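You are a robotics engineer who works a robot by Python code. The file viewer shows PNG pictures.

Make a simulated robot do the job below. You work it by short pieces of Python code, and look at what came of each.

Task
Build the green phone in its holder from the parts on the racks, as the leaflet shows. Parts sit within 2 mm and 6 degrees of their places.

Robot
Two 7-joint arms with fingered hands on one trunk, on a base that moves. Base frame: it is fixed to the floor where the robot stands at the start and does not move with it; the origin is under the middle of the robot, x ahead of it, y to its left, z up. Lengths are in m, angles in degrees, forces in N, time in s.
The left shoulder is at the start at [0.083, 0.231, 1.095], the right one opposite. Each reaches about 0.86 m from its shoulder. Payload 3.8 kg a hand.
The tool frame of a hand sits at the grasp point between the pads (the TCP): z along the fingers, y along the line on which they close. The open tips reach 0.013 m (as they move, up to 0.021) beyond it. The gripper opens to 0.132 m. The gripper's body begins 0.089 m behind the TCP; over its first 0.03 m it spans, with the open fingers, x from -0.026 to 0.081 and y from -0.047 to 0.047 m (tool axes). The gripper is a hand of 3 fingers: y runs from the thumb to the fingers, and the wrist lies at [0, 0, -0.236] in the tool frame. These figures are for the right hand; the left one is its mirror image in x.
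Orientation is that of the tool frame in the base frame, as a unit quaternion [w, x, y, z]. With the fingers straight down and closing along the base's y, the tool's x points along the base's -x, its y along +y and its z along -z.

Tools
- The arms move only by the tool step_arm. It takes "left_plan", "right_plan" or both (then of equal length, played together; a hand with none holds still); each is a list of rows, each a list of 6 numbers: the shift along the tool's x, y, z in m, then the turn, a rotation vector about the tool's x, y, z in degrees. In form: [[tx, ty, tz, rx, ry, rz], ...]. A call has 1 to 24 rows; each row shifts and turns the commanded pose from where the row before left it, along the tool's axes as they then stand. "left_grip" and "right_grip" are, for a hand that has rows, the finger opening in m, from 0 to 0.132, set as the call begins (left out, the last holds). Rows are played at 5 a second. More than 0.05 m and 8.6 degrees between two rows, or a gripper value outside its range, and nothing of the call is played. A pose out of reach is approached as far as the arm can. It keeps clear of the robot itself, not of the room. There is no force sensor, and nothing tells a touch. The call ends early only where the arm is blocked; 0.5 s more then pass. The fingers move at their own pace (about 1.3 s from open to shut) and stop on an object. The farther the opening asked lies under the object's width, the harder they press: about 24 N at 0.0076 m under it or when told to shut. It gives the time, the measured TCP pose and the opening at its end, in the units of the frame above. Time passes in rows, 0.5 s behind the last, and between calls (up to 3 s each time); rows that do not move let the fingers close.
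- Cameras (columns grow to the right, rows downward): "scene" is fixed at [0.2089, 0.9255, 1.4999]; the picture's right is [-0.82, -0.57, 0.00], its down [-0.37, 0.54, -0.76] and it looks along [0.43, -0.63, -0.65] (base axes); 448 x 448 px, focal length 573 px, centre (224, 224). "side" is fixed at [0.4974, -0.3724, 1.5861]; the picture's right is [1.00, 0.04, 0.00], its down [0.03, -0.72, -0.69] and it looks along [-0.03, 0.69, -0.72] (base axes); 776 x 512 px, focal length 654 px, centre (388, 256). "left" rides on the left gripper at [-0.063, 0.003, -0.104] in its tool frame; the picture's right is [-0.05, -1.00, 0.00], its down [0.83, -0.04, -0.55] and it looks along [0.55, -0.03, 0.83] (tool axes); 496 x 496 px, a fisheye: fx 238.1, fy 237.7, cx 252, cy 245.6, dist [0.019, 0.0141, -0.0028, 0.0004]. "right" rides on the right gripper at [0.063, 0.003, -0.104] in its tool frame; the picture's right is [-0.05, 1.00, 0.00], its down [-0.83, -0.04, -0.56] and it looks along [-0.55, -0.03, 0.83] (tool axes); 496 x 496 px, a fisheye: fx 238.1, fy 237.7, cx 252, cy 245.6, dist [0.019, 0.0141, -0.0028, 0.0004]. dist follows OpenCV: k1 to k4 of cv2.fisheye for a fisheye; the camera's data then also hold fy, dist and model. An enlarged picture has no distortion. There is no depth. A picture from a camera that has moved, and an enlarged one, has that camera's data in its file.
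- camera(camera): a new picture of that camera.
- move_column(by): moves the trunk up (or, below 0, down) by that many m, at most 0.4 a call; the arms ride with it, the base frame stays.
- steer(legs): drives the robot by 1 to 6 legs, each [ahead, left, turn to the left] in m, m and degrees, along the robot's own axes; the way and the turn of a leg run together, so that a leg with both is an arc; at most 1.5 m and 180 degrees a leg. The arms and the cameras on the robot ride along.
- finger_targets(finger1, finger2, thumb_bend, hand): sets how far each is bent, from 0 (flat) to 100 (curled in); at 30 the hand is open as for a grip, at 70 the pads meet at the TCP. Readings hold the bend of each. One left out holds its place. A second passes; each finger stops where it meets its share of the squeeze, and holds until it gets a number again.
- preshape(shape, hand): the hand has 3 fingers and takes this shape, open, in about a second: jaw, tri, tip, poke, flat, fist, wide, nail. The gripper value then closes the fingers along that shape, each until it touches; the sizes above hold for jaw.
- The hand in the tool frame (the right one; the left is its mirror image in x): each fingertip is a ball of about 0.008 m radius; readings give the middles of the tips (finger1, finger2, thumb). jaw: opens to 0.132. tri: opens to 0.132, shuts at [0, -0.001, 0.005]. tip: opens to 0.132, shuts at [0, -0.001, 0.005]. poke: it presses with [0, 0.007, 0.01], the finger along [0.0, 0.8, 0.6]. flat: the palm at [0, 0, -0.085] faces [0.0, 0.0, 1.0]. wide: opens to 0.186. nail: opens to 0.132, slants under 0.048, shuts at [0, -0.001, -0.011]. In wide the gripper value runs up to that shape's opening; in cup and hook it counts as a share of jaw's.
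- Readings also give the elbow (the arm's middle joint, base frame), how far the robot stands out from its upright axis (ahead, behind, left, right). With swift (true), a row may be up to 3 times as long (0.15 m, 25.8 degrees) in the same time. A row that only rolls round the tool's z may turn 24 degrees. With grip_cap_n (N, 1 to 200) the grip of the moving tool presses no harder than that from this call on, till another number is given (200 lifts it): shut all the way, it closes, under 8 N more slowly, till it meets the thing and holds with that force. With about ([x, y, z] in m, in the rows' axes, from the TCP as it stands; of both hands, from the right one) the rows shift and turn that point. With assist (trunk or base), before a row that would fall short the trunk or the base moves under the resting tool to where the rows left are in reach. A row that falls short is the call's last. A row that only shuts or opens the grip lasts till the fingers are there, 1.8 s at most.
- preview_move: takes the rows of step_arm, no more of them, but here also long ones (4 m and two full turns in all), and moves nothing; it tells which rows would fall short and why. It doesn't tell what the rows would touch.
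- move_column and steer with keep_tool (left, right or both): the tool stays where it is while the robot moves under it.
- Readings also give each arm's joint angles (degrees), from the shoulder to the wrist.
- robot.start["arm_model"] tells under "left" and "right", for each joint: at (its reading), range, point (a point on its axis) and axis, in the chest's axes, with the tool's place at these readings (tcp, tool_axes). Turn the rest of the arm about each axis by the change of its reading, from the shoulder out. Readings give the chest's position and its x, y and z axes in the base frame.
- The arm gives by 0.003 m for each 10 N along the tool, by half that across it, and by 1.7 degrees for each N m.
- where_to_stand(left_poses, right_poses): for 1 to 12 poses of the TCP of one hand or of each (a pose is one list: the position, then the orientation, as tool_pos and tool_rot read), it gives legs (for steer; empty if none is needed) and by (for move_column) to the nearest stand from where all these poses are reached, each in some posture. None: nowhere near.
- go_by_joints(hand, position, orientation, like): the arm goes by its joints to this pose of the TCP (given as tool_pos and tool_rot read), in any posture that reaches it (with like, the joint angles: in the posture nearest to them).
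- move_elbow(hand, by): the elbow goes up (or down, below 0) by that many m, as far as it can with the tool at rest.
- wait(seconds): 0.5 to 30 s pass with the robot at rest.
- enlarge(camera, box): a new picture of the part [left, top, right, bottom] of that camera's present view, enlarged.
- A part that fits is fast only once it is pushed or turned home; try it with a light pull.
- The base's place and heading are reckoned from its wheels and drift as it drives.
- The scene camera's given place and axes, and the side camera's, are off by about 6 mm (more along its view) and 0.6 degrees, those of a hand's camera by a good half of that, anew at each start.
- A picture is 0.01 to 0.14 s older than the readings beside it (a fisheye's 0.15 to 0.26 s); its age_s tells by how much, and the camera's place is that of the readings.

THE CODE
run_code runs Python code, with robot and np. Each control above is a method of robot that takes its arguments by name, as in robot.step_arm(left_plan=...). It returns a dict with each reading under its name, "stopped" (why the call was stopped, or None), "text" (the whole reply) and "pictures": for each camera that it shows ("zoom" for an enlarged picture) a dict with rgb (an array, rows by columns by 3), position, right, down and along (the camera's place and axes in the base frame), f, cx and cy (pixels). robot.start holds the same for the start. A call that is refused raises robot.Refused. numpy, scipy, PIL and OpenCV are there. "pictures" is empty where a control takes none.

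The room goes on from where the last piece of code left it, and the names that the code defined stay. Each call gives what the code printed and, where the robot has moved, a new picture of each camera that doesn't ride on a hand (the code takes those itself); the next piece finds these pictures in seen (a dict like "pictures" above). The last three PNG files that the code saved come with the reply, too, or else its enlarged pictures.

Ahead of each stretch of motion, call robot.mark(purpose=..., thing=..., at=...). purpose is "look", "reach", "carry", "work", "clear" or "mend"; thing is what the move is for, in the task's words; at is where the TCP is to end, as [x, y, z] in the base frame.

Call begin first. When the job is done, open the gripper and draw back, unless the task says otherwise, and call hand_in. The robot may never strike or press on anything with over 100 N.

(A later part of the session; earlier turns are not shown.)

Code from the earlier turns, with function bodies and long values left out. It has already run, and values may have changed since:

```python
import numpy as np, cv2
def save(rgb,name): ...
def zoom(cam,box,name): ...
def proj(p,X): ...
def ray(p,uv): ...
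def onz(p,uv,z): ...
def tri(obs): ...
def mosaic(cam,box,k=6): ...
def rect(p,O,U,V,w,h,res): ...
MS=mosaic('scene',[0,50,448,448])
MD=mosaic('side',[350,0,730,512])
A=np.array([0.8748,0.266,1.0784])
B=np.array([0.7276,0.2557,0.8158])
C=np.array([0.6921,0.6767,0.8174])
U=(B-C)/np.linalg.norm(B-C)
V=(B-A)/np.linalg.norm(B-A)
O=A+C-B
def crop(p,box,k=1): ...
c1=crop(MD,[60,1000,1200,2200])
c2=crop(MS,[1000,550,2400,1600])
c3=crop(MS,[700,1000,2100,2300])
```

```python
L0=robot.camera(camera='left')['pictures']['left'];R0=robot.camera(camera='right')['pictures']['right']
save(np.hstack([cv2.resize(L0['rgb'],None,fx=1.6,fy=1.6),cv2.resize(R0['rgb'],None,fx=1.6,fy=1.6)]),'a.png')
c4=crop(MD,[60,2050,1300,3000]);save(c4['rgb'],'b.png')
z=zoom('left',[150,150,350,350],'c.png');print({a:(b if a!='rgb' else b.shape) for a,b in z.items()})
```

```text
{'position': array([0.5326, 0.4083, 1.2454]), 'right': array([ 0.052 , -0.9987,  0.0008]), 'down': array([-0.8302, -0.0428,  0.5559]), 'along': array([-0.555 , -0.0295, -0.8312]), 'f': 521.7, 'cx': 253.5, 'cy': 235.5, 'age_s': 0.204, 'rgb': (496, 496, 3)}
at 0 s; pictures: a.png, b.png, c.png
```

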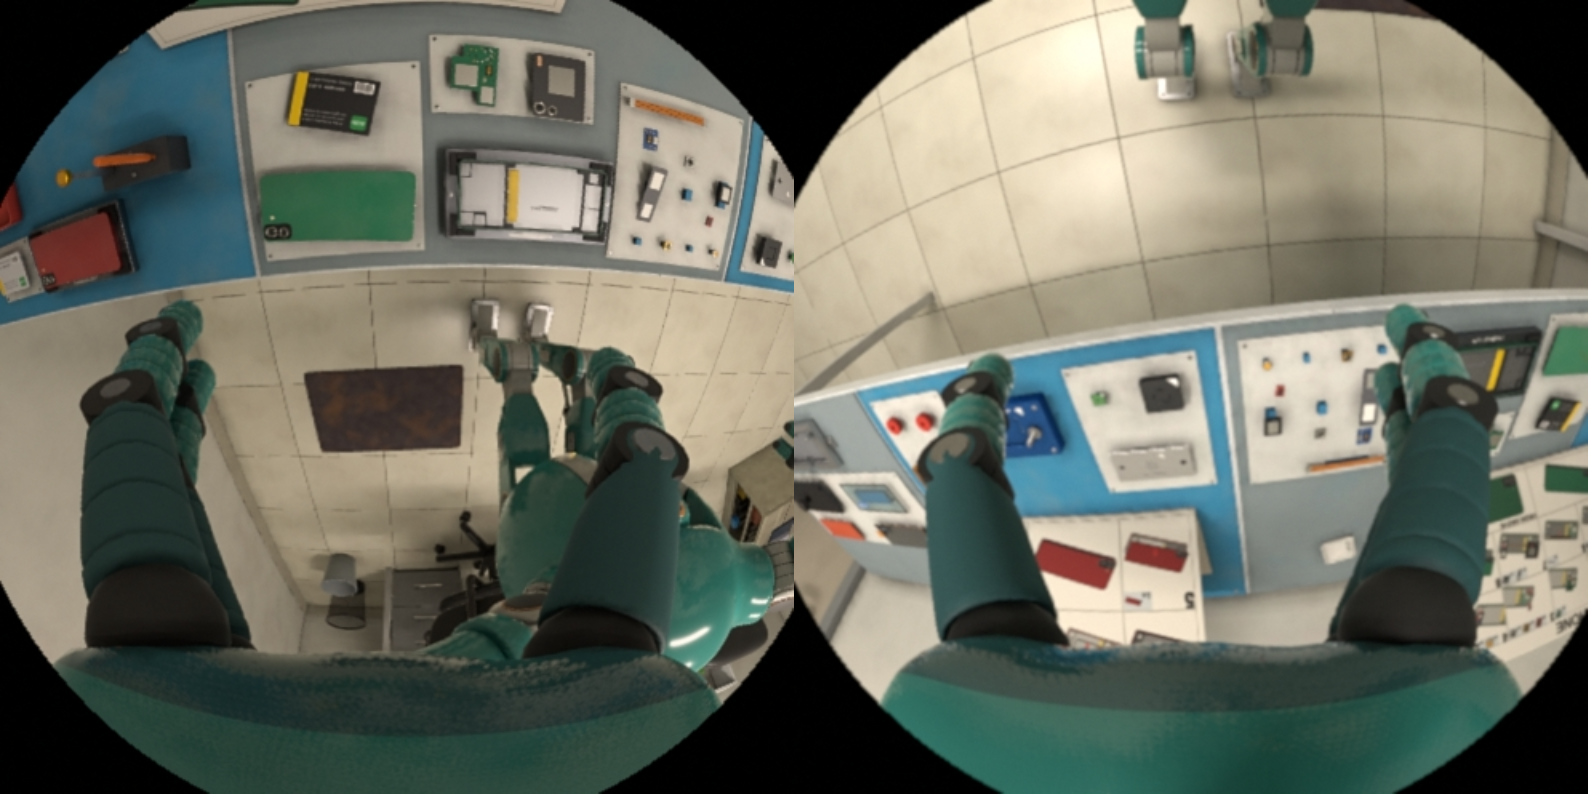

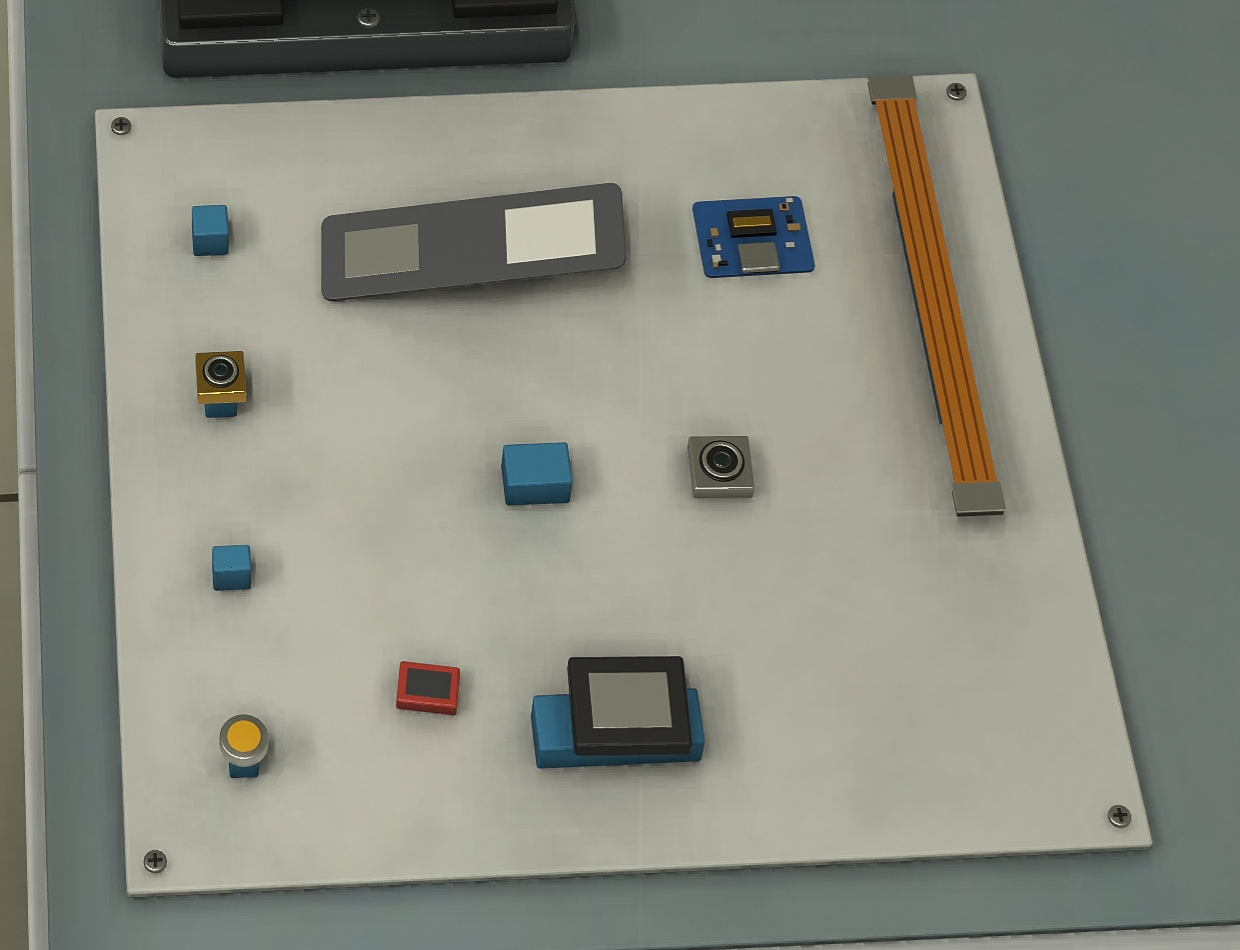

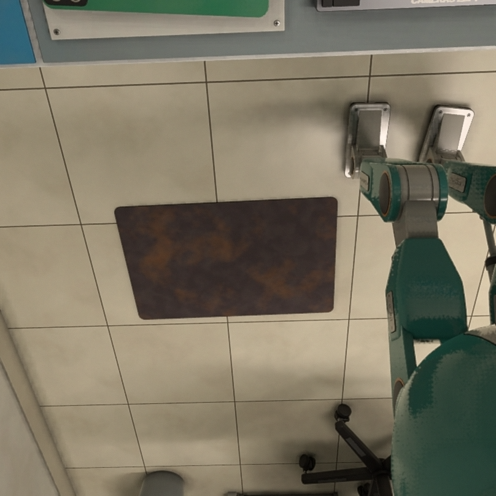

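```python
from scipy.spatial.transform import Rotation as Rot
from scipy.optimize import least_squares
scrD={'B+-':(137,1084),'B++':(773,1064),'B--':(156,1478),'B-+':(861,1453),'M+-':(713,1515),'M++':(984,1506),'M--':(801,1998),'M-+':(1105,1986),'S+-':(181,2175),'S++':(1016,2141),'S--':(215,2910),'S-+':(1179,2865),'H-':(428,2067)}
scrS={'S-+':(1757,618),'S--':(2294,778),'S++':(1525,886),'S+-':(2107,1083),'M-+':(1376,932),'M++':(1095,1243),'M+-':(1320,1335),'B-+':(1143,1327),'B--':(1785,1593),'B++':(775,1751),'B+-':(1475,2097),'H+':(1643,1400)}
W0={}
for k in scrD:
    if k in scrS:
        X,e=tri([(MD,scrD[k]),(MS,scrS[k])]);W0[k]=X;print(k,X,e)
def hzoom(cam,P,X,half=41.4):
    u,v=proj(P,X)[0]
    u=min(max(u,half),496-half);v=min(max(v,half),496-half)
    return robot.enlarge(camera=cam,box=[float(u-half),float(v-half),float(u+half),float(v+half)])['pictures']['zoom']
z=hzoom('left',L0,[0.49,0.28,0.83]);save(z['rgb'],'a.png');print({a:(b if a!='rgb' else b.shape) for a,b in z.items()})
z=hzoom('left',L0,W0['S++']);save(z['rgb'],'b.png');print({a:(b if a!='rgb' else b.shape) for a,b in z.items()},proj(z,W0['S++']))
z=hzoom('right',R0,W0['S--']);save(z['rgb'],'c.png');print({a:(b if a!='rgb' else b.shape) for a,b in z.items()},proj(z,W0['S--']))
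```

```text
B+- [0.4324 0.5524 0.8153] [array([-10.7,   3. ]), array([-13.5,  -6.1])]
B++ [0.6271 0.5683 0.8152] [array([-9.7,  4.8]), array([-10.9,  -6.5])]
B-- [0.4462 0.3839 0.8155] [array([-12.9,   3.3]), array([-13.2,  -5.2])]
B-+ [0.6409 0.4    0.8154] [array([-12.8,   5.7]), array([-11.6,  -6.7])]
M+- [0.5986 0.3747 0.8153] [array([-13.8,   5.5]), array([-12.4,  -6.6])]
M++ [0.6728 0.3806 0.8153] [array([-13.5,   6.3]), array([-11.7,  -7. ])]
M-+ [0.6862 0.2173 0.8153] [array([-16.7,   7. ]), array([-11.6,  -6.7])]
S+- [0.463  0.1545 0.8156] [array([-17.2,   3.9]), array([-13.1,  -4.2])]
S++ [0.6597 0.1707 0.8154] [array([-17.7,   6.8]), array([-11.8,  -6.3])]
S-- [ 0.4777 -0.0238  0.8152] [array([-21.1,   4.6]), array([-12.8,  -3.5])]
S-+ [ 0.6744 -0.0077  0.8153] [array([-22.6,   7.8]), array([-11.9,  -6. ])]
{'position': array([0.5326, 0.4083, 1.2454]), 'right': array([ 0.052 , -0.9987,  0.0008]), 'down': array([-0.8302, -0.0428,  0.5559]), 'along': array([-0.555 , -0.0295, -0.8312]), 'f': 996.2, 'cx': -117.3, 'cy': 790.9, 'age_s': 0.204, 'rgb': (496, 496, 3)}
{'position': array([0.5326, 0.4083, 1.2454]), 'right': array([ 0.052 , -0.9987,  0.0008]), 'down': array([-0.8302, -0.0428,  0.5559]), 'along': array([-0.555 , -0.0295, -0.8312]), 'f': 299.0, 'cx': -145.4, 'cy': 641.0, 'age_s': 0.204, 'rgb': (496, 496, 3)} [[102.3521 300.7788]]
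{'position': array([ 0.3035, -0.0614,  1.1606]), 'right': array([0.0534, 0.9986, 0.0006]), 'down': array([ 0.8312, -0.0447,  0.5541]), 'along': array([ 0.5534, -0.0291, -0.8325]), 'f': 1350.3, 'cx': 74.3, 'cy': 427.7, 'age_s': 0.196, 'rgb': (496, 496, 3)} [[238.8945 257.3018]]
at 0 s; pictures: a.png, b.png, c.png
```

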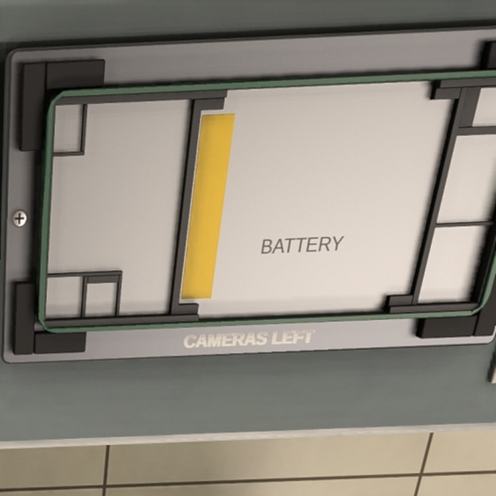

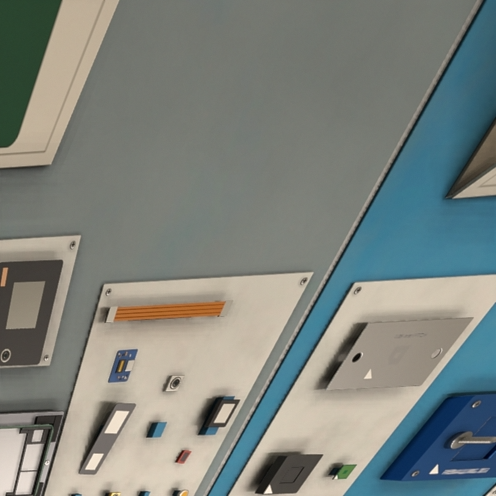

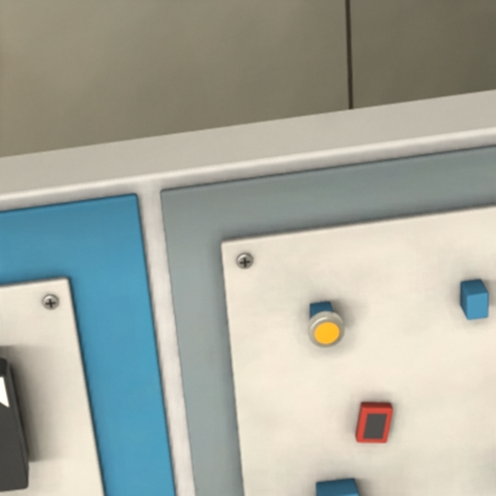

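```python
def pz(cam,P,X,rad):
    # enlarged picture round world point X (radius rad in m); P = present plain picture of that camera
    X=np.asarray(X,float);d=X-P['position'];d/=np.linalg.norm(d)
    a=np.cross(d,P['down']);a/=np.linalg.norm(a);b=np.cross(d,a)
    uv=proj(P,[X+rad*(i*a+j*b) for i,j in((1,0),(-1,0),(0,1),(0,-1))]);c=proj(P,X)[0]
    H,W=P['rgb'].shape[:2]
    h=max(np.abs(uv-c).max(),H/12 if P.get('model')!='fisheye' else 12);w=h*W/H
    h=min(h,H/2);w=min(w,W/2)
    u=min(max(c[0],w),W-w);v=min(max(c[1],h),H-h)
    return robot.enlarge(camera=cam,box=[float(u-w),float(v-h),float(u+w),float(v+h)])['pictures']['zoom']
EX=np.array([1.,0,0]);EY=np.array([0,1.,0]);EZ=np.array([0,0,1.])
def patch(p,X,r,res):
    return rect(p,np.asarray(X)+r*(-EX+EY),EX,-EY,2*r,2*r,res)
def screw(p,X,r=0.008,res=0.0001):
    im=patch(p,X,r,res);g=cv2.cvtColor(im,cv2.COLOR_RGB2GRAY).astype(np.float32)
    g=np.minimum(g,np.median(g)*1.0) 
    n=25;yy,xx=np.mgrid[-n:n+1,-n:n+1]*res;a=np.radians(4.7);u=xx*np.cos(a)-yy*np.sin(a);v=xx*np.sin(a)+yy*np.cos(a)
    T=-(((abs(u)<0.00035)&(abs(v)<0.0015))|((abs(v)<0.00035)&(abs(u)<0.0015))).astype(np.float32)
    T=cv2.GaussianBlur(T,(0,0),2);m=(np.hypot(u,v)<0.002);T=(T-T[m].mean())*m
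    c=cv2.filter2D(g,-1,T.astype(np.float32));c[:n]=c[-n:]=0;c[:,:n]=c[:,-n:]=0
    j,i=np.unravel_index(c.argmax(),c.shape)
    di=(c[j,i+1]-c[j,i-1])/2/(2*c[j,i]-c[j,i+1]-c[j,i-1]);dj=(c[j+1,i]-c[j-1,i])/2/(2*c[j,i]-c[j+1,i]-c[j-1,i])
    Y=np.asarray(X)+r*(-EX+EY)+(i+di+.5)*res*EX-(j+dj+.5)*res*EY
    im=im.copy();cv2.circle(im,(i,j),1,(255,0,0),-1);cv2.circle(im,(i,j),32,(255,0,0),1)
    return proj(p,Y)[0],im
def sheet(ims,n):
    h,w=ims[0].shape[:2];ims=list(ims)+[np.zeros((h,w,3),np.uint8)]*((-len(ims))%n)
    return np.vstack([np.hstack(ims[i:i+n]) for i in range(0,len(ims),n)])
def nopic(p): return {k:v for k,v in p.items() if k!='rgb'}
OBS=[] # (cam, shot, point, camera data, uv)
ims=[]
W0['H+']=onz(MS,scrS['H+'],0.829);W0['H-']=onz(MD,scrD['H-'],0.829)
for cam,M,dd in(('side',MD,scrD),('scene',MS,scrS)):
    for k,uv in dd.items():
        uv2,im=screw(M,onz(M,uv,W0[k][2]));OBS.append((cam,0,k,nopic(M),uv2));cv2.putText(im,cam[:2]+k,(2,14),0,.5,(255,255,0));ims.append(im)
cand=[]
for cam,P,ks in(('left',L0,['B+-','B++','B--','B-+','M+-','M++','S+-','S--','H+','H-','S++']),('right',R0,['S--','S-+','S+-'])):
    for k in ks:
        z=pz(cam,P,W0[k],0.02);uv2,im=screw(z,W0[k]);cand.append((cam,0,k,nopic(z),uv2));cv2.putText(im,cam[:2]+k,(2,14),0,.5,(255,255,0));ims.append(im)
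save(sheet(ims,9),'a.png')
```

```text
Traceback (most recent call last):
  File "code8", line 35, in <module>
    uv2,im=screw(M,onz(M,uv,W0[k][2]));OBS.append((cam,0,k,nopic(M),uv2));cv2.putText(im,cam[:2]+k,(2,14),0,.5,(255,255,0));ims.append(im)
                            ~~^^^
KeyError: 'M--'
at 0 s; pictures: none, as the robot has not moved
```

```python
W0['M--']=W0['M+-']+W0['M-+']-W0['M++']
OBS=[];ims=[]
for cam,M,dd in(('side',MD,scrD),('scene',MS,scrS)):
    for k,uv in dd.items():
        uv2,im=screw(M,onz(M,uv,W0[k][2]));OBS.append((cam,0,k,nopic(M),uv2));cv2.putText(im,cam[:2]+k,(2,14),0,.5,(255,255,0));ims.append(im)
cand=[]
for cam,P,ks in(('left',L0,['B+-','B++','B--','B-+','M+-','M++','S+-','S--','H+','H-','S++']),('right',R0,['S--','S-+','S+-'])):
    for k in ks:
        z=pz(cam,P,W0[k],0.02);uv2,im=screw(z,W0[k],r=0.008);cand.append((cam,0,k,nopic(z),uv2));cv2.putText(im,cam[:2]+k,(2,14),0,.5,(255,255,0));ims.append(im)
save(sheet(ims,9),'a.png')
```

```text
at 0 s; pictures: a.png
```

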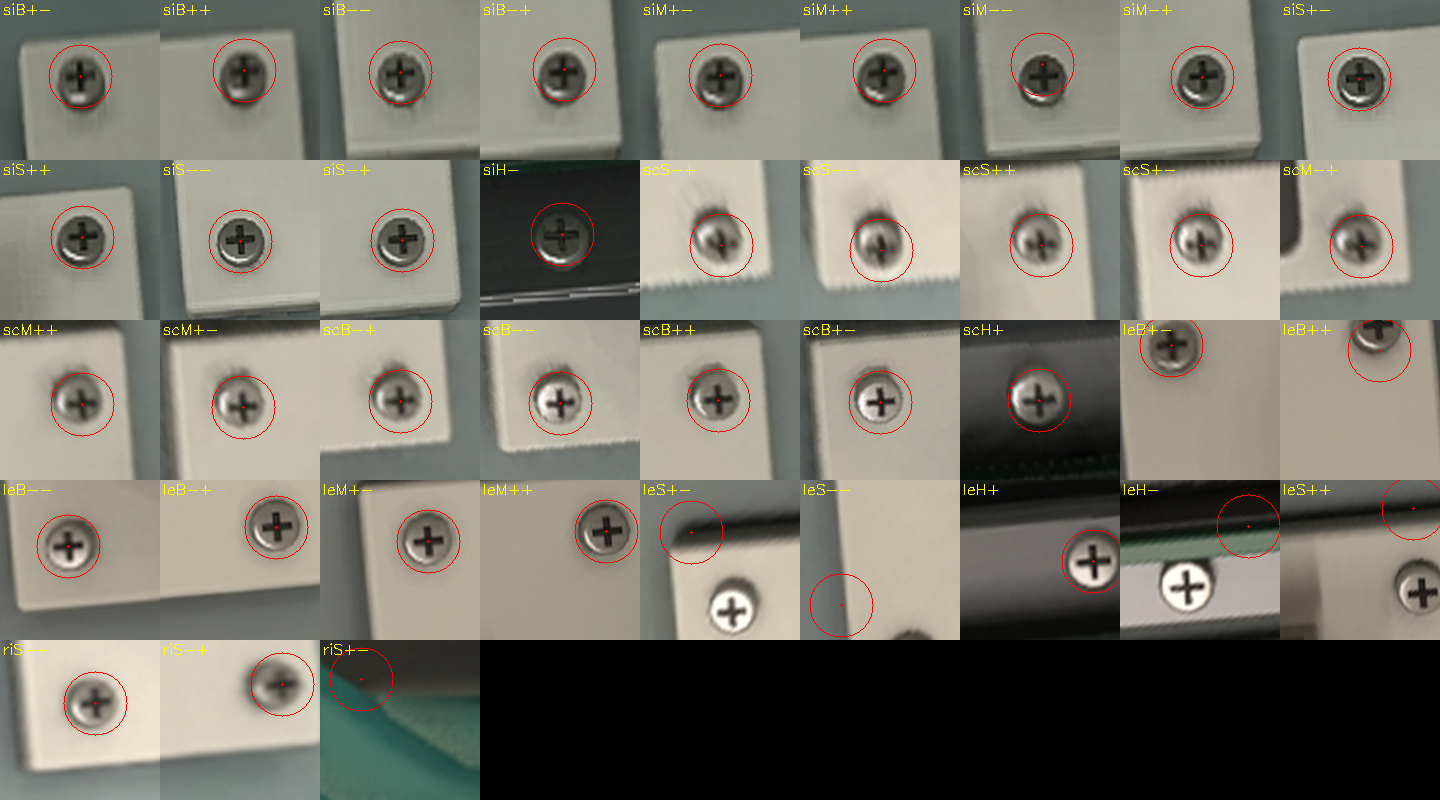

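```python
def screw(p,X,r=0.008,res=0.0001):
    im=patch(p,X,r,res);g=cv2.GaussianBlur(cv2.cvtColor(im,cv2.COLOR_RGB2GRAY).astype(np.float32),(0,0),1)
    g=np.log(g+10)
    g=cv2.morphologyEx(g,cv2.MORPH_BLACKHAT,cv2.getStructuringElement(cv2.MORPH_ELLIPSE,(17,17)))
    n=20;yy,xx=np.mgrid[-n:n+1,-n:n+1]*res;a=np.radians(4.7);u=xx*np.cos(a)-yy*np.sin(a);v=xx*np.sin(a)+yy*np.cos(a)
    T=(((abs(u)<0.0003)&(abs(v)<0.0015))|((abs(v)<0.0003)&(abs(u)<0.0015))).astype(np.float32)
    T=cv2.GaussianBlur(T,(0,0),1.5);m=(np.hypot(u,v)<0.0016);T=(T-T[m].mean())*m
    c=cv2.filter2D(g,-1,T.astype(np.float32));c[:n]=c[-n:]=0;c[:,:n]=c[:,-n:]=0
    j,i=np.unravel_index(c.argmax(),c.shape)
    di=(c[j,i+1]-c[j,i-1])/2/(2*c[j,i]-c[j,i+1]-c[j,i-1]);dj=(c[j+1,i]-c[j-1,i])/2/(2*c[j,i]-c[j+1,i]-c[j-1,i])
    Y=np.asarray(X)+r*(-EX+EY)+(i+di+.5)*res*EX-(j+dj+.5)*res*EY
    im=im.copy();cv2.circle(im,(i,j),1,(255,0,0),-1);cv2.circle(im,(i,j),32,(255,0,0),1)
    return proj(p,Y)[0],cv2.resize(im,(160,160))
OBS=[];ims=[]
for cam,M,dd in(('side',MD,scrD),('scene',MS,scrS)):
    for k,uv in dd.items():
        uv2,im=screw(M,onz(M,uv,W0[k][2]),r=0.004);OBS.append((cam,0,k,nopic(M),uv2));cv2.putText(im,cam[:2]+k,(2,14),0,.5,(255,255,0));ims.append(im)
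off={'B+-':(-3,5.5),'B++':(2,7.5),'B--':(-1,1.3),'B-+':(3.7,3.3),'M+-':(2.8,2),'M++':(4.6,2.9),'S+-':(1.2,-5),'S--':(3,-10),'H+':(5.3,0),'H-':(-1.3,-2.7),'S++':(6,-3.3)}
offr={'S--':(1.5,1.7),'S-+':(4.2,3.6)}
for cam,P,ks in(('left',L0,off),('right',R0,offr)):
    for k in ks:
        X=W0[k]+np.r_[ks[k],0]*1e-3
        z=pz(cam,P,X,0.015);uv2,im=screw(z,X,r=0.004);OBS.append((cam,0,k,nopic(z),uv2));cv2.putText(im,cam[:2]+k,(2,14),0,.5,(255,255,0));ims.append(im)
save(sheet(ims,9),'a.png')
CAL={c:np.zeros(6) for c in('side','scene','left','right')};SH={}
def corr(p,c,extra=None):
    Q=dict(p);A=np.stack([p['right'],p['down'],p['along']],1)
    u,_,vt=np.linalg.svd(A);A=u@vt
    c=c if extra is None else c+extra
    Q['position']=p['position']+A@c[:3];A2=A@Rot.from_rotvec(c[3:]).as_matrix()
    Q['right'],Q['down'],Q['along']=A2.T;return Q
def bundle(verbose=True):
    global W0
    cams=list(CAL);pts=sorted({o[2] for o in OBS});shots=sorted({(o[0],o[1]) for o in OBS if o[0] in('left','right')})
    def unpack(x):
        C={c:x[6*i:6*i+6] for i,c in enumerate(cams)};n=6*len(cams)
        Sx={s:x[n+6*i:n+6*i+6] for i,s in enumerate(shots)};n+=6*len(shots)
        P={k:x[n+3*i:n+3*i+3] for i,k in enumerate(pts)};return C,Sx,P
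    def res(x,show=False):
        C,Sx,P=unpack(x);r=[]
        for cam,s,k,p,uv in OBS:
            q=corr(p,C[cam],Sx.get((cam,s)));X=P[k]
            d=ray(q,uv);w=X-q['position'];e=w-d*(w@d);r+=list(e/0.00012)
            if show and np.linalg.norm(e)>0.00025:print(cam,s,k,np.round(e*1e3,2))
        for c in cams:
            s=1 if c in('side','scene') else .55
            r+=list(C[c][:3]/(np.array([.004,.004,.007])*s))+list(C[c][3:]/np.radians(.4*s))
        for s in shots: r+=list(Sx[s][:3]/.0006)+list(Sx[s][3:]/np.radians(.1))
        rk=[k for k in pts if k[0] in'BMS' and len(k)==3];zm=np.mean([P[k][2] for k in rk])
        r+=[(P[k][2]-zm)/0.00005 for k in rk]+[(P['H+'][2]-P['H-'][2])/0.00005]
        return np.array(r)
    x0=np.r_[np.concatenate([CAL[c] for c in cams]),np.concatenate([SH.get(s,np.zeros(6)) for s in shots]),np.concatenate([W0[k] for k in pts])]
    o=least_squares(res,x0,loss='soft_l1',f_scale=2.5,x_scale=1e-3);C,Sx,P=unpack(o.x)
    CAL.update(C);SH.update(Sx);W0.update(P)
    if verbose:
        res(o.x,True)
        cov=np.linalg.inv(o.jac.T@o.jac);sd=np.sqrt(np.diag(cov));Cs,_,Ps=unpack(sd)
        for c in cams:print(c,np.round(C[c][:3]*1e3,1),np.round(np.degrees(C[c][3:]),2),'sd',np.round(Cs[c][:3]*1e3,1))
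        for s in shots:print(s,np.round(Sx[s][:3]*1e3,1),np.round(np.degrees(Sx[s][3:]),2))
        print('H+',P['H+'],'sd',Ps['H+'],'S--',P['S--'],'cost',o.cost)
bundle()
for k in W0:print(k,W0[k])
```

```text
side [ 0.3 -1.1 -3.1] [ 0.2  -0.24  0.03] sd [2.2 2.  3.9]
scene [ 2.9  1.  -6.5] [ 0.32 -0.46  0.04] sd [2.5 2.3 4. ]
left [ 0.6 -0.5  4.3] [ 0.04 -0.2   0.08] sd [1.8 1.7 2.2]
right [0.5 1.5 0.2] [-0.09 -0.05  0.15] sd [1.9 1.9 2.2]
('left', 0) [ 0.  -0.   0.1] [ 0.01 -0.04  0.02]
('right', 0) [0.  0.1 0. ] [-0.02 -0.01  0.03]
H+ [0.5056 0.3584 0.8328] sd [0.0017 0.0017 0.0026] S-- [ 0.4788 -0.0225  0.8215] cost 4.465262564650506
B+- [0.4309 0.5553 0.8215]
B++ [0.6258 0.5722 0.8215]
B-- [0.4455 0.3866 0.8215]
B-+ [0.6404 0.4035 0.8215]
M+- [0.5981 0.3775 0.8215]
M++ [0.6724 0.384  0.8215]
M-+ [0.6865 0.2202 0.8215]
S+- [0.4634 0.1564 0.8215]
S++ [0.6603 0.1734 0.8215]
S-- [ 0.4788 -0.0225  0.8215]
S-+ [ 0.6757 -0.0054  0.8215]
H+ [0.5056 0.3584 0.8328]
H- [0.5209 0.1816 0.8328]
M-- [0.6122 0.2138 0.8215]
at 0 s; pictures: a.png
```

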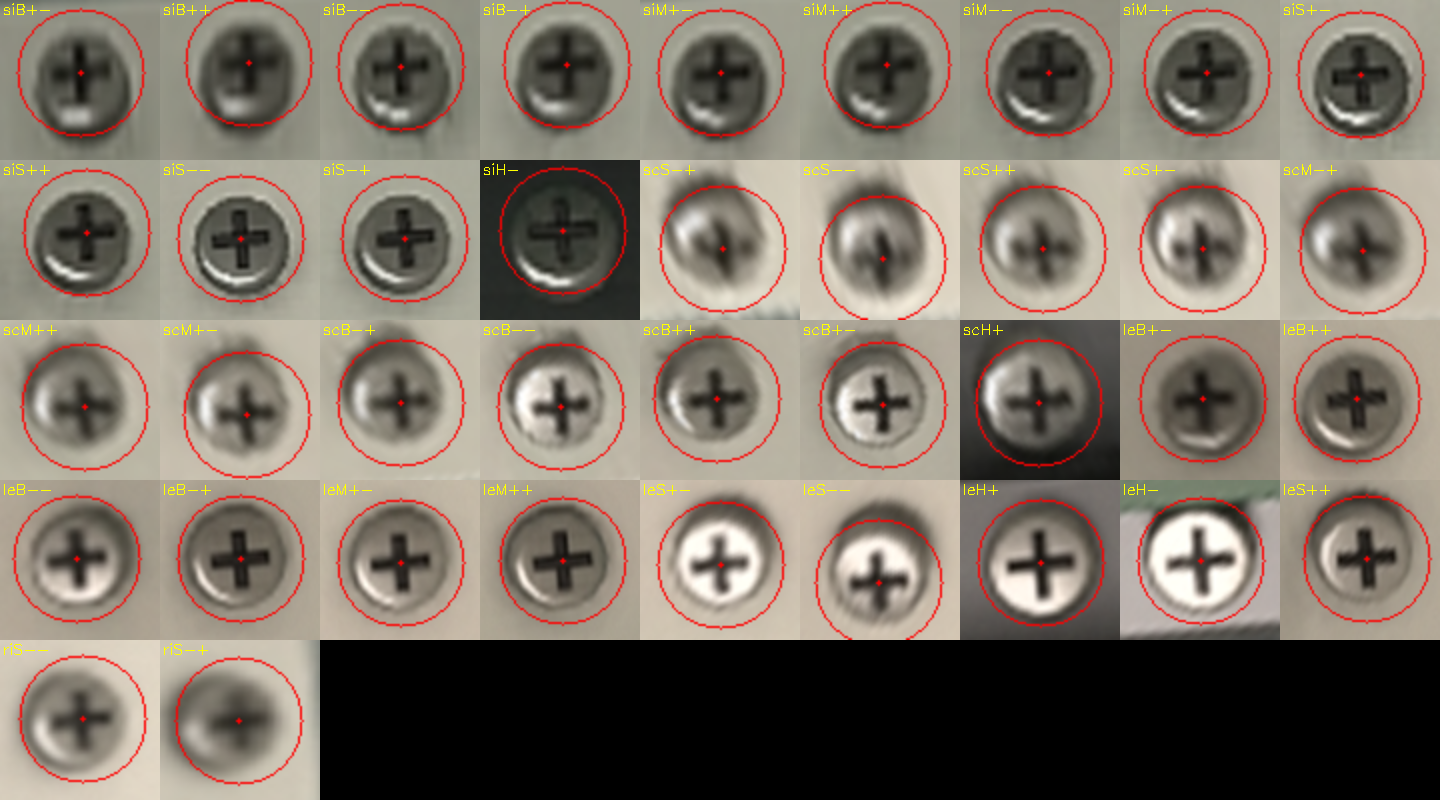

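```python
def setT():
    global TO,TU,TV,TA
    a=[]
    for s in 'BMS':
        for c in '+-':
            d=W0[s+'+'+c]-W0[s+'-'+c];a.append(np.arctan2(-d[0],d[1]))
    TA=np.mean(a);TU=np.array([np.cos(TA),np.sin(TA),0]);TV=np.cross(EZ,TU)
    TO=(W0['H+']+W0['H-'])/2;TO[2]=W0['S--'][2]
setT();print(np.degrees(TA),TO)
def T2W(t):
    t=np.asarray(t,float)*1e-3;return TO+t[...,0:1]*TU+t[...,1:2]*TV+t[...,2:3]*EZ
def W2T(w):
    d=np.asarray(w)-TO;return np.stack([d@TU,d@TV,d[...,2]],-1)*1e3
def cc(cam,p,shot=None): return corr(p,CAL[cam],SH.get((cam,shot)))
def ortho(p,u0,u1,v0,v1,z,ppm):
    # picture: right = -v, up = +u  (as the leaflet shows it), mm
    return rect(p,T2W([u1,v1,z]),-TV,-TU,(v1-v0)*1e-3,(u1-u0)*1e-3,1e-3/ppm)
def grid(im,u0,u1,v0,v1,ppm,step=10,lines=False):
    im=im.copy();H,W=im.shape[:2]
    for v in np.arange(np.ceil(v0/step)*step,v1,step):
        x=int(round((v1-v)*ppm-.5));cv2.line(im,(x,0),(x,H if lines else 10),(255,0,255),1);cv2.putText(im,'%g'%v,(x+2,22),0,.45,(255,0,255))
    for u in np.arange(np.ceil(u0/step)*step,u1,step):
        y=int(round((u1-u)*ppm-.5));cv2.line(im,(0,y),(W if lines else 10,y),(255,0,255),1);cv2.putText(im,'%g'%u,(12,y+4),0,.45,(255,0,255))
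    return im
def tiles(cam,u0,u1,v0,v1,z,step=30):
    P=robot.camera(camera=cam)['pictures'][cam];Pc=cc(cam,P);out=[]
    nu=max(1,int(np.ceil((u1-u0)/step)));nv=max(1,int(np.ceil((v1-v0)/step)))
    for i in range(nu):
        for j in range(nv):
            t=np.array([u0+(i+.5)*(u1-u0)/nu,v0+(j+.5)*(v1-v0)/nv,z])
            out.append((t,pz(cam,Pc,T2W(t),step*0.8e-3)))
    return out
def tortho(cam,tl,u0,u1,v0,v1,z,ppm,shot=None,fix=None):
    acc=None
    for t,p in tl:
        q=fix(p) if fix else cc(cam,p,shot);im=ortho(q,u0,u1,v0,v1,z,ppm).astype(np.float32)
        H,W=p['rgb'].shape[:2];w=np.outer(np.minimum(np.arange(H),np.arange(H)[::-1])/H,np.minimum(np.arange(W),np.arange(W)[::-1])/W).astype(np.float32)**2
        q2=dict(q);q2['rgb']=w;m=np.maximum(ortho(q2,u0,u1,v0,v1,z,ppm),0)[...,None]*1e3
        if acc is None: acc=im*m;ws=m
        else: acc+=im*m;ws=ws+m
    return np.clip(acc/np.maximum(ws,1e-9),0,255).astype(np.uint8)
def gam(im,g=0.7): return (255*(im/255.)**g).astype(np.uint8)
TL0=tiles('left',-50,50,-95,95,15,step=50)
b=(-50,50,-95,95)
save(grid(gam(tortho('left',TL0,*b,15,8,0)),*b,8),'a.png')
save(grid(gam(ortho(cc('side',MD),*b,15,8),.55),*b,8),'b.png')
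save(grid(gam(ortho(cc('scene',MS),*b,15,8)),*b,8),'c.png')
for c,p in(('left',L0),('side',MD),('scene',MS)):print(c,W2T(cc(c,p,0)['position']))
for k in W0:print(k,W2T(W0[k]).round(1))
```

```text
4.935392542551557 [0.5132 0.27   0.8215]
left [ 29.1846 135.6112 419.922 ]
side [ -70.8356 -639.961   767.581 ]
scene [-252.1089  682.7266  681.8943]
B+- [-57.5 291.4  -0. ]
B++ [138.1 291.4  -0. ]
B-- [-57.5 122.    0. ]
B-+ [138.1 122.   -0. ]
M+- [93.8 99.8 -0. ]
M++ [168.4  99.9   0. ]
M-+ [168.4 -64.5  -0. ]
S+- [ -59.5 -108.9   -0. ]
S++ [ 138.1 -108.9   -0. ]
S-- [ -59.5 -288.4    0. ]
S-+ [ 138.1 -288.3   -0. ]
H+ [-0.  88.7 11.3]
H- [  0.  -88.7  11.3]
M-- [ 93.8 -64.5  -0. ]
at 0 s; pictures: a.png, b.png, c.png
```

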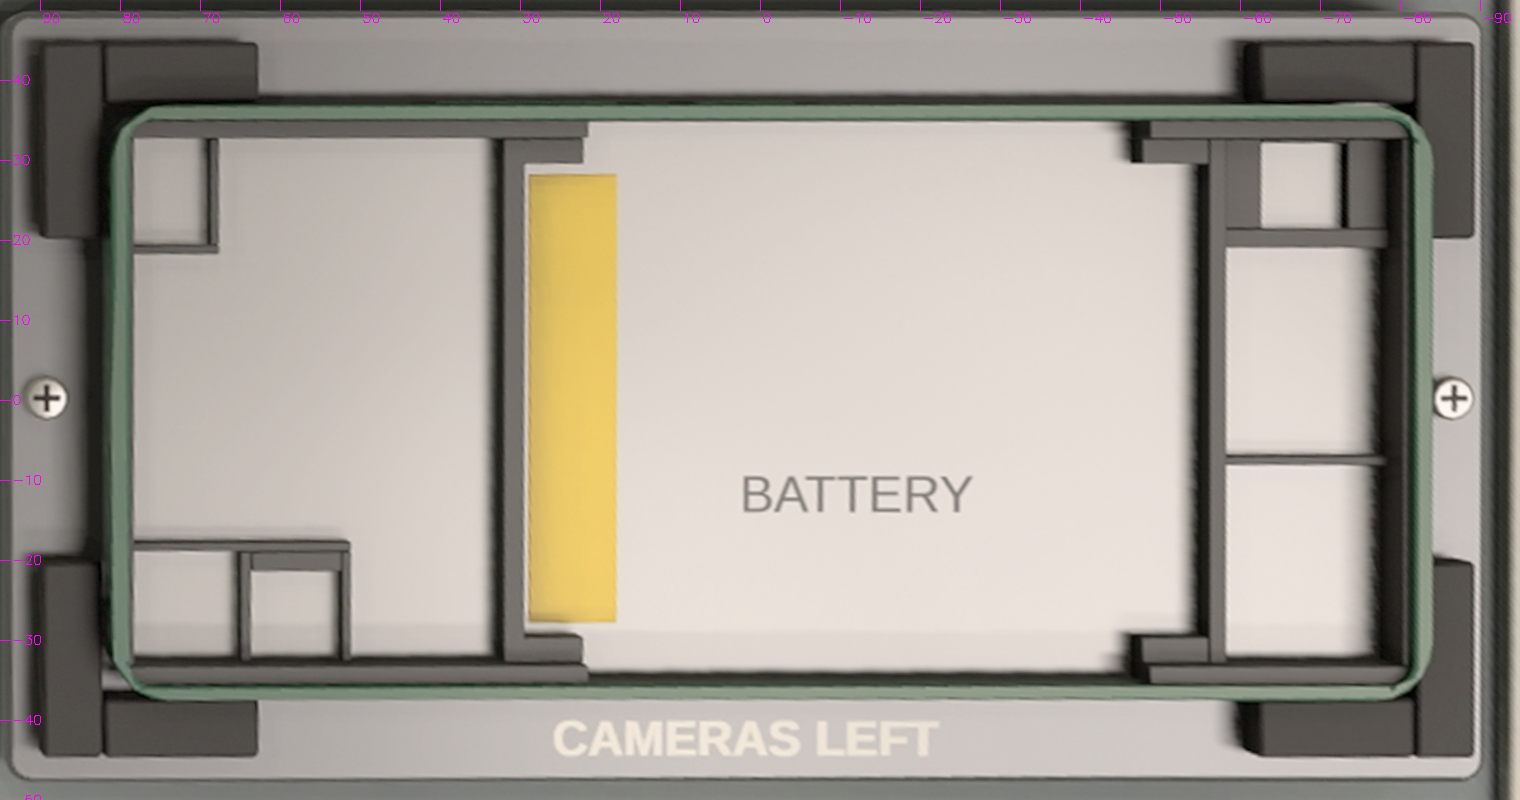

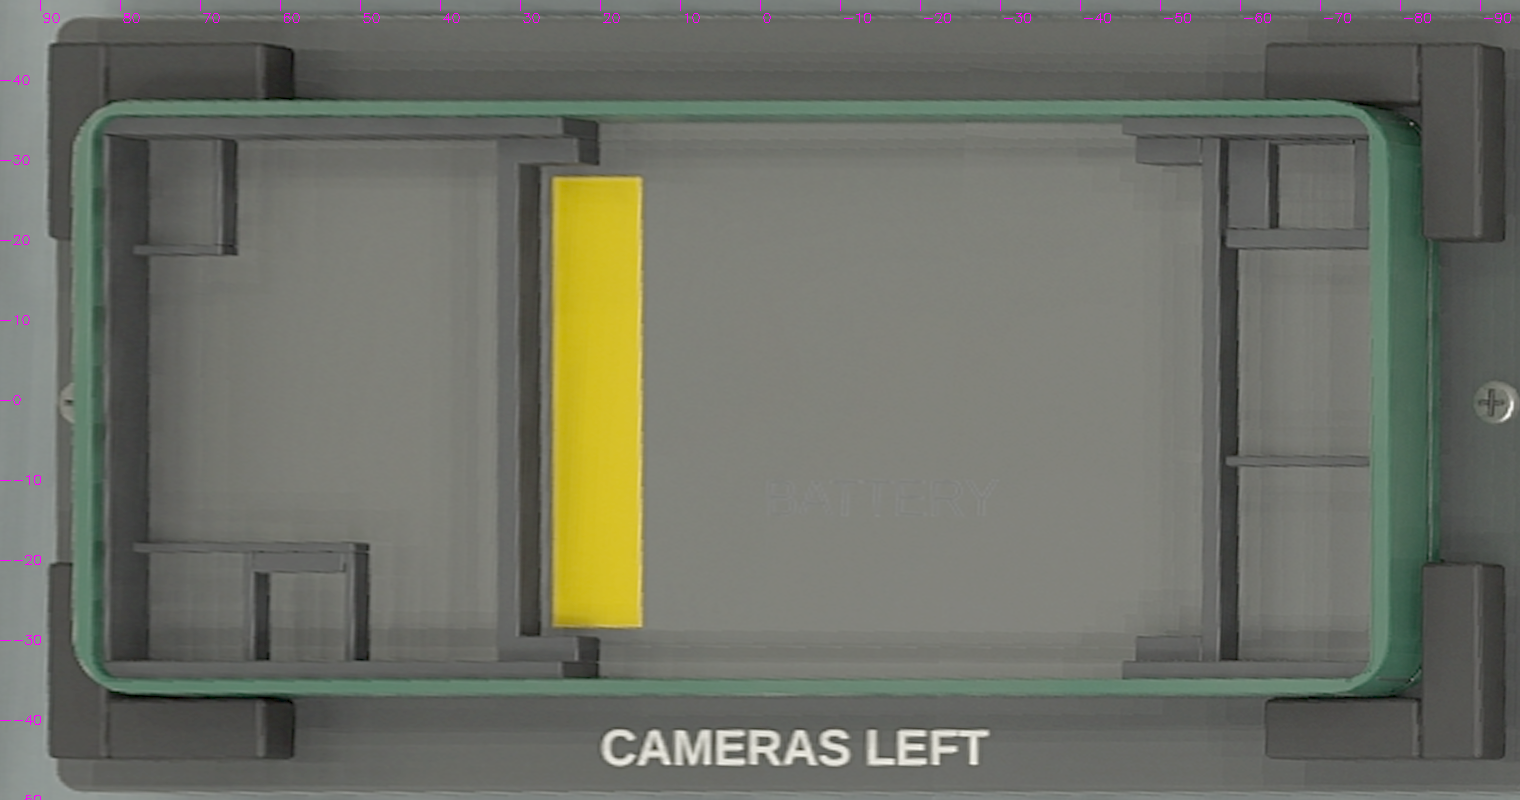

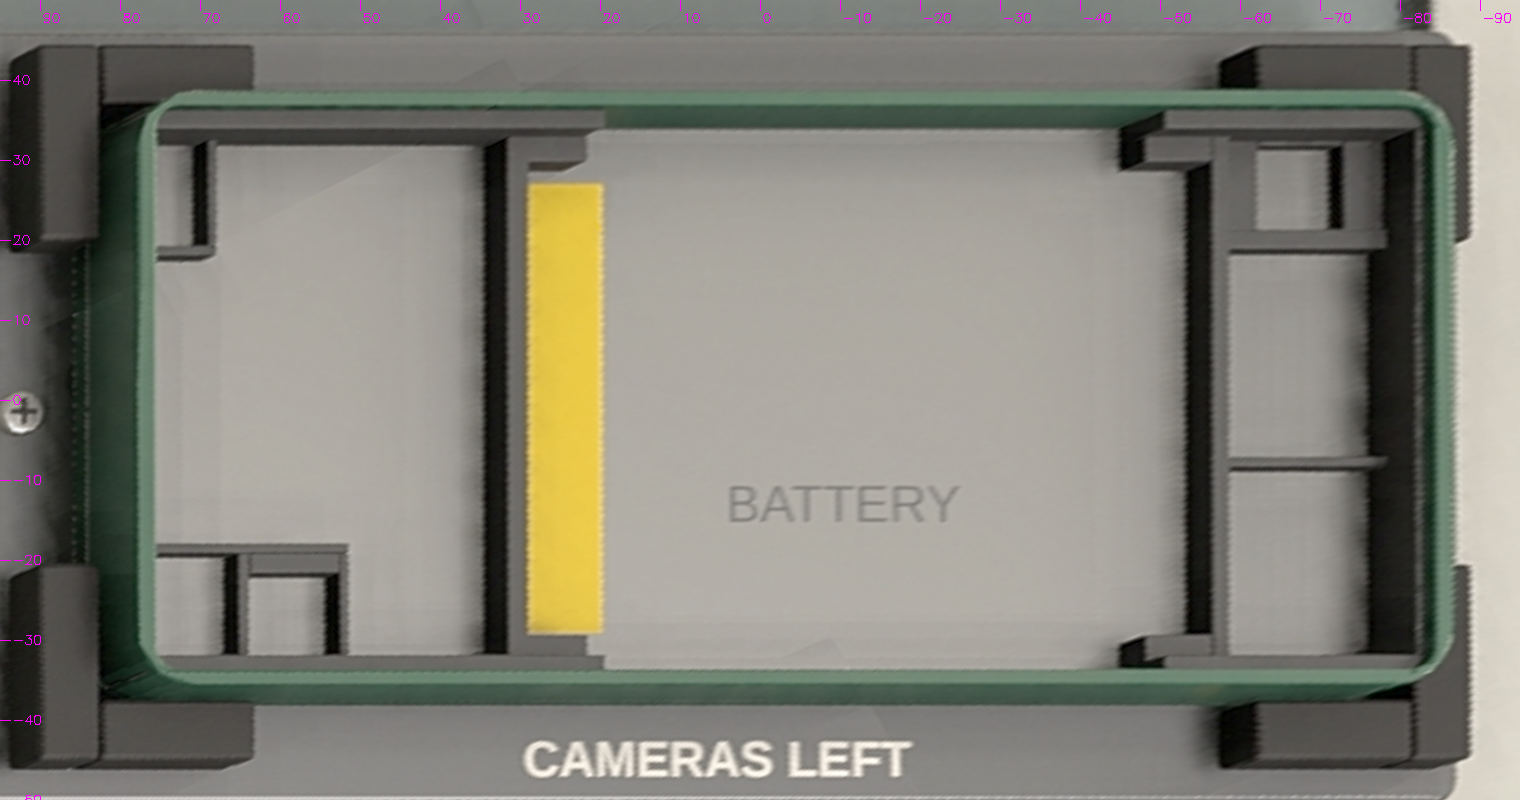

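```python
CP={c:W2T(cc(c,p,0)['position']) for c,p in(('left',L0),('side',MD),('scene',MS),('right',R0))}
def triT(b,z,ppm,**px):
    A=np.zeros((3,3));bb=np.zeros(3);rs=[]
    for c,(x,y) in px.items():
        P=np.array([b[1]-y/ppm,b[3]-x/ppm,z]);d=P-CP[c];d/=np.linalg.norm(d);M=np.eye(3)-np.outer(d,d);A+=M;bb+=M@P;rs.append((M,P))
    X=np.linalg.solve(A,bb);return X.round(2),round(max(np.linalg.norm(M@(X-P)) for M,P in rs),2)
b=(-50,50,-95,95)
print('yellow',triT(b,15,8,left=(617,174),side=(642,177),scene=(603,183)),triT(b,15,8,left=(529,622),side=(553,627),scene=(516,633)))
print('camwall',triT(b,15,8,left=(350,541),side=(347,543),scene=(347,545)))
print('earwall',triT(b,15,8,left=(218,252),side=(217,254),scene=(215,254)))
print('batrib',triT(b,15,8,left=(583,162),side=(578,163),scene=(586,160)))
print('ledge',triT(b,15,8,left=(588,137),side=(561,135),scene=(605,128)))
print('ledge2',triT(b,15,8,left=(1151,137),side=(1123,135),scene=(1167,129)))
print('lowrib',triT(b,15,8,left=(1226,246),side=(1226,247),scene=(1229,247)))
print('rim',triT(b,15,8,left=(1432,105),side=(1388,100),scene=(1453,92)),triT(b,15,8,left=(112,698),side=(74,694),scene=(139,684)))
print('holder blk',triT(b,15,8,left=(258,43),side=(264,44),scene=(253,47)))
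b=(85,180,-70,105)
TL1=tiles('left',*b,10,step=45)
save(grid(gam(tortho('left',TL1,*b,10,8,0)),*b,8),'a.png')
save(grid(gam(ortho(cc('side',MD),*b,10,8),.55),*b,8),'b.png')
save(grid(gam(ortho(cc('scene',MS),*b,10,8)),*b,8),'c.png')
```

```text
yellow (array([28.23, 17.06, 12.37]), np.float64(0.05)) (array([-28.21,  28.13,  12.47]), np.float64(0.13))
camwall (array([-17.86,  51.42,  14.97]), np.float64(0.29))
earwall (array([18.36, 67.87, 14.87]), np.float64(0.19))
batrib (array([29.69, 22.29, 15.54]), np.float64(0.14))
ledge (array([32.77, 22.3 , 17.91]), np.float64(0.08))
ledge2 (array([ 32.74, -47.64,  17.86]), np.float64(0.13))
lowrib (array([ 19.14, -58.32,  15.12]), np.float64(0.16))
rim (array([ 36.78, -81.71,  19.25]), np.float64(0.13)) (array([-36.8 ,  81.56,  19.28]), np.float64(0.25))
holder blk (array([44.58, 62.64, 14.25]), np.float64(0.11))
at 0 s; pictures: a.png, b.png, c.png
```

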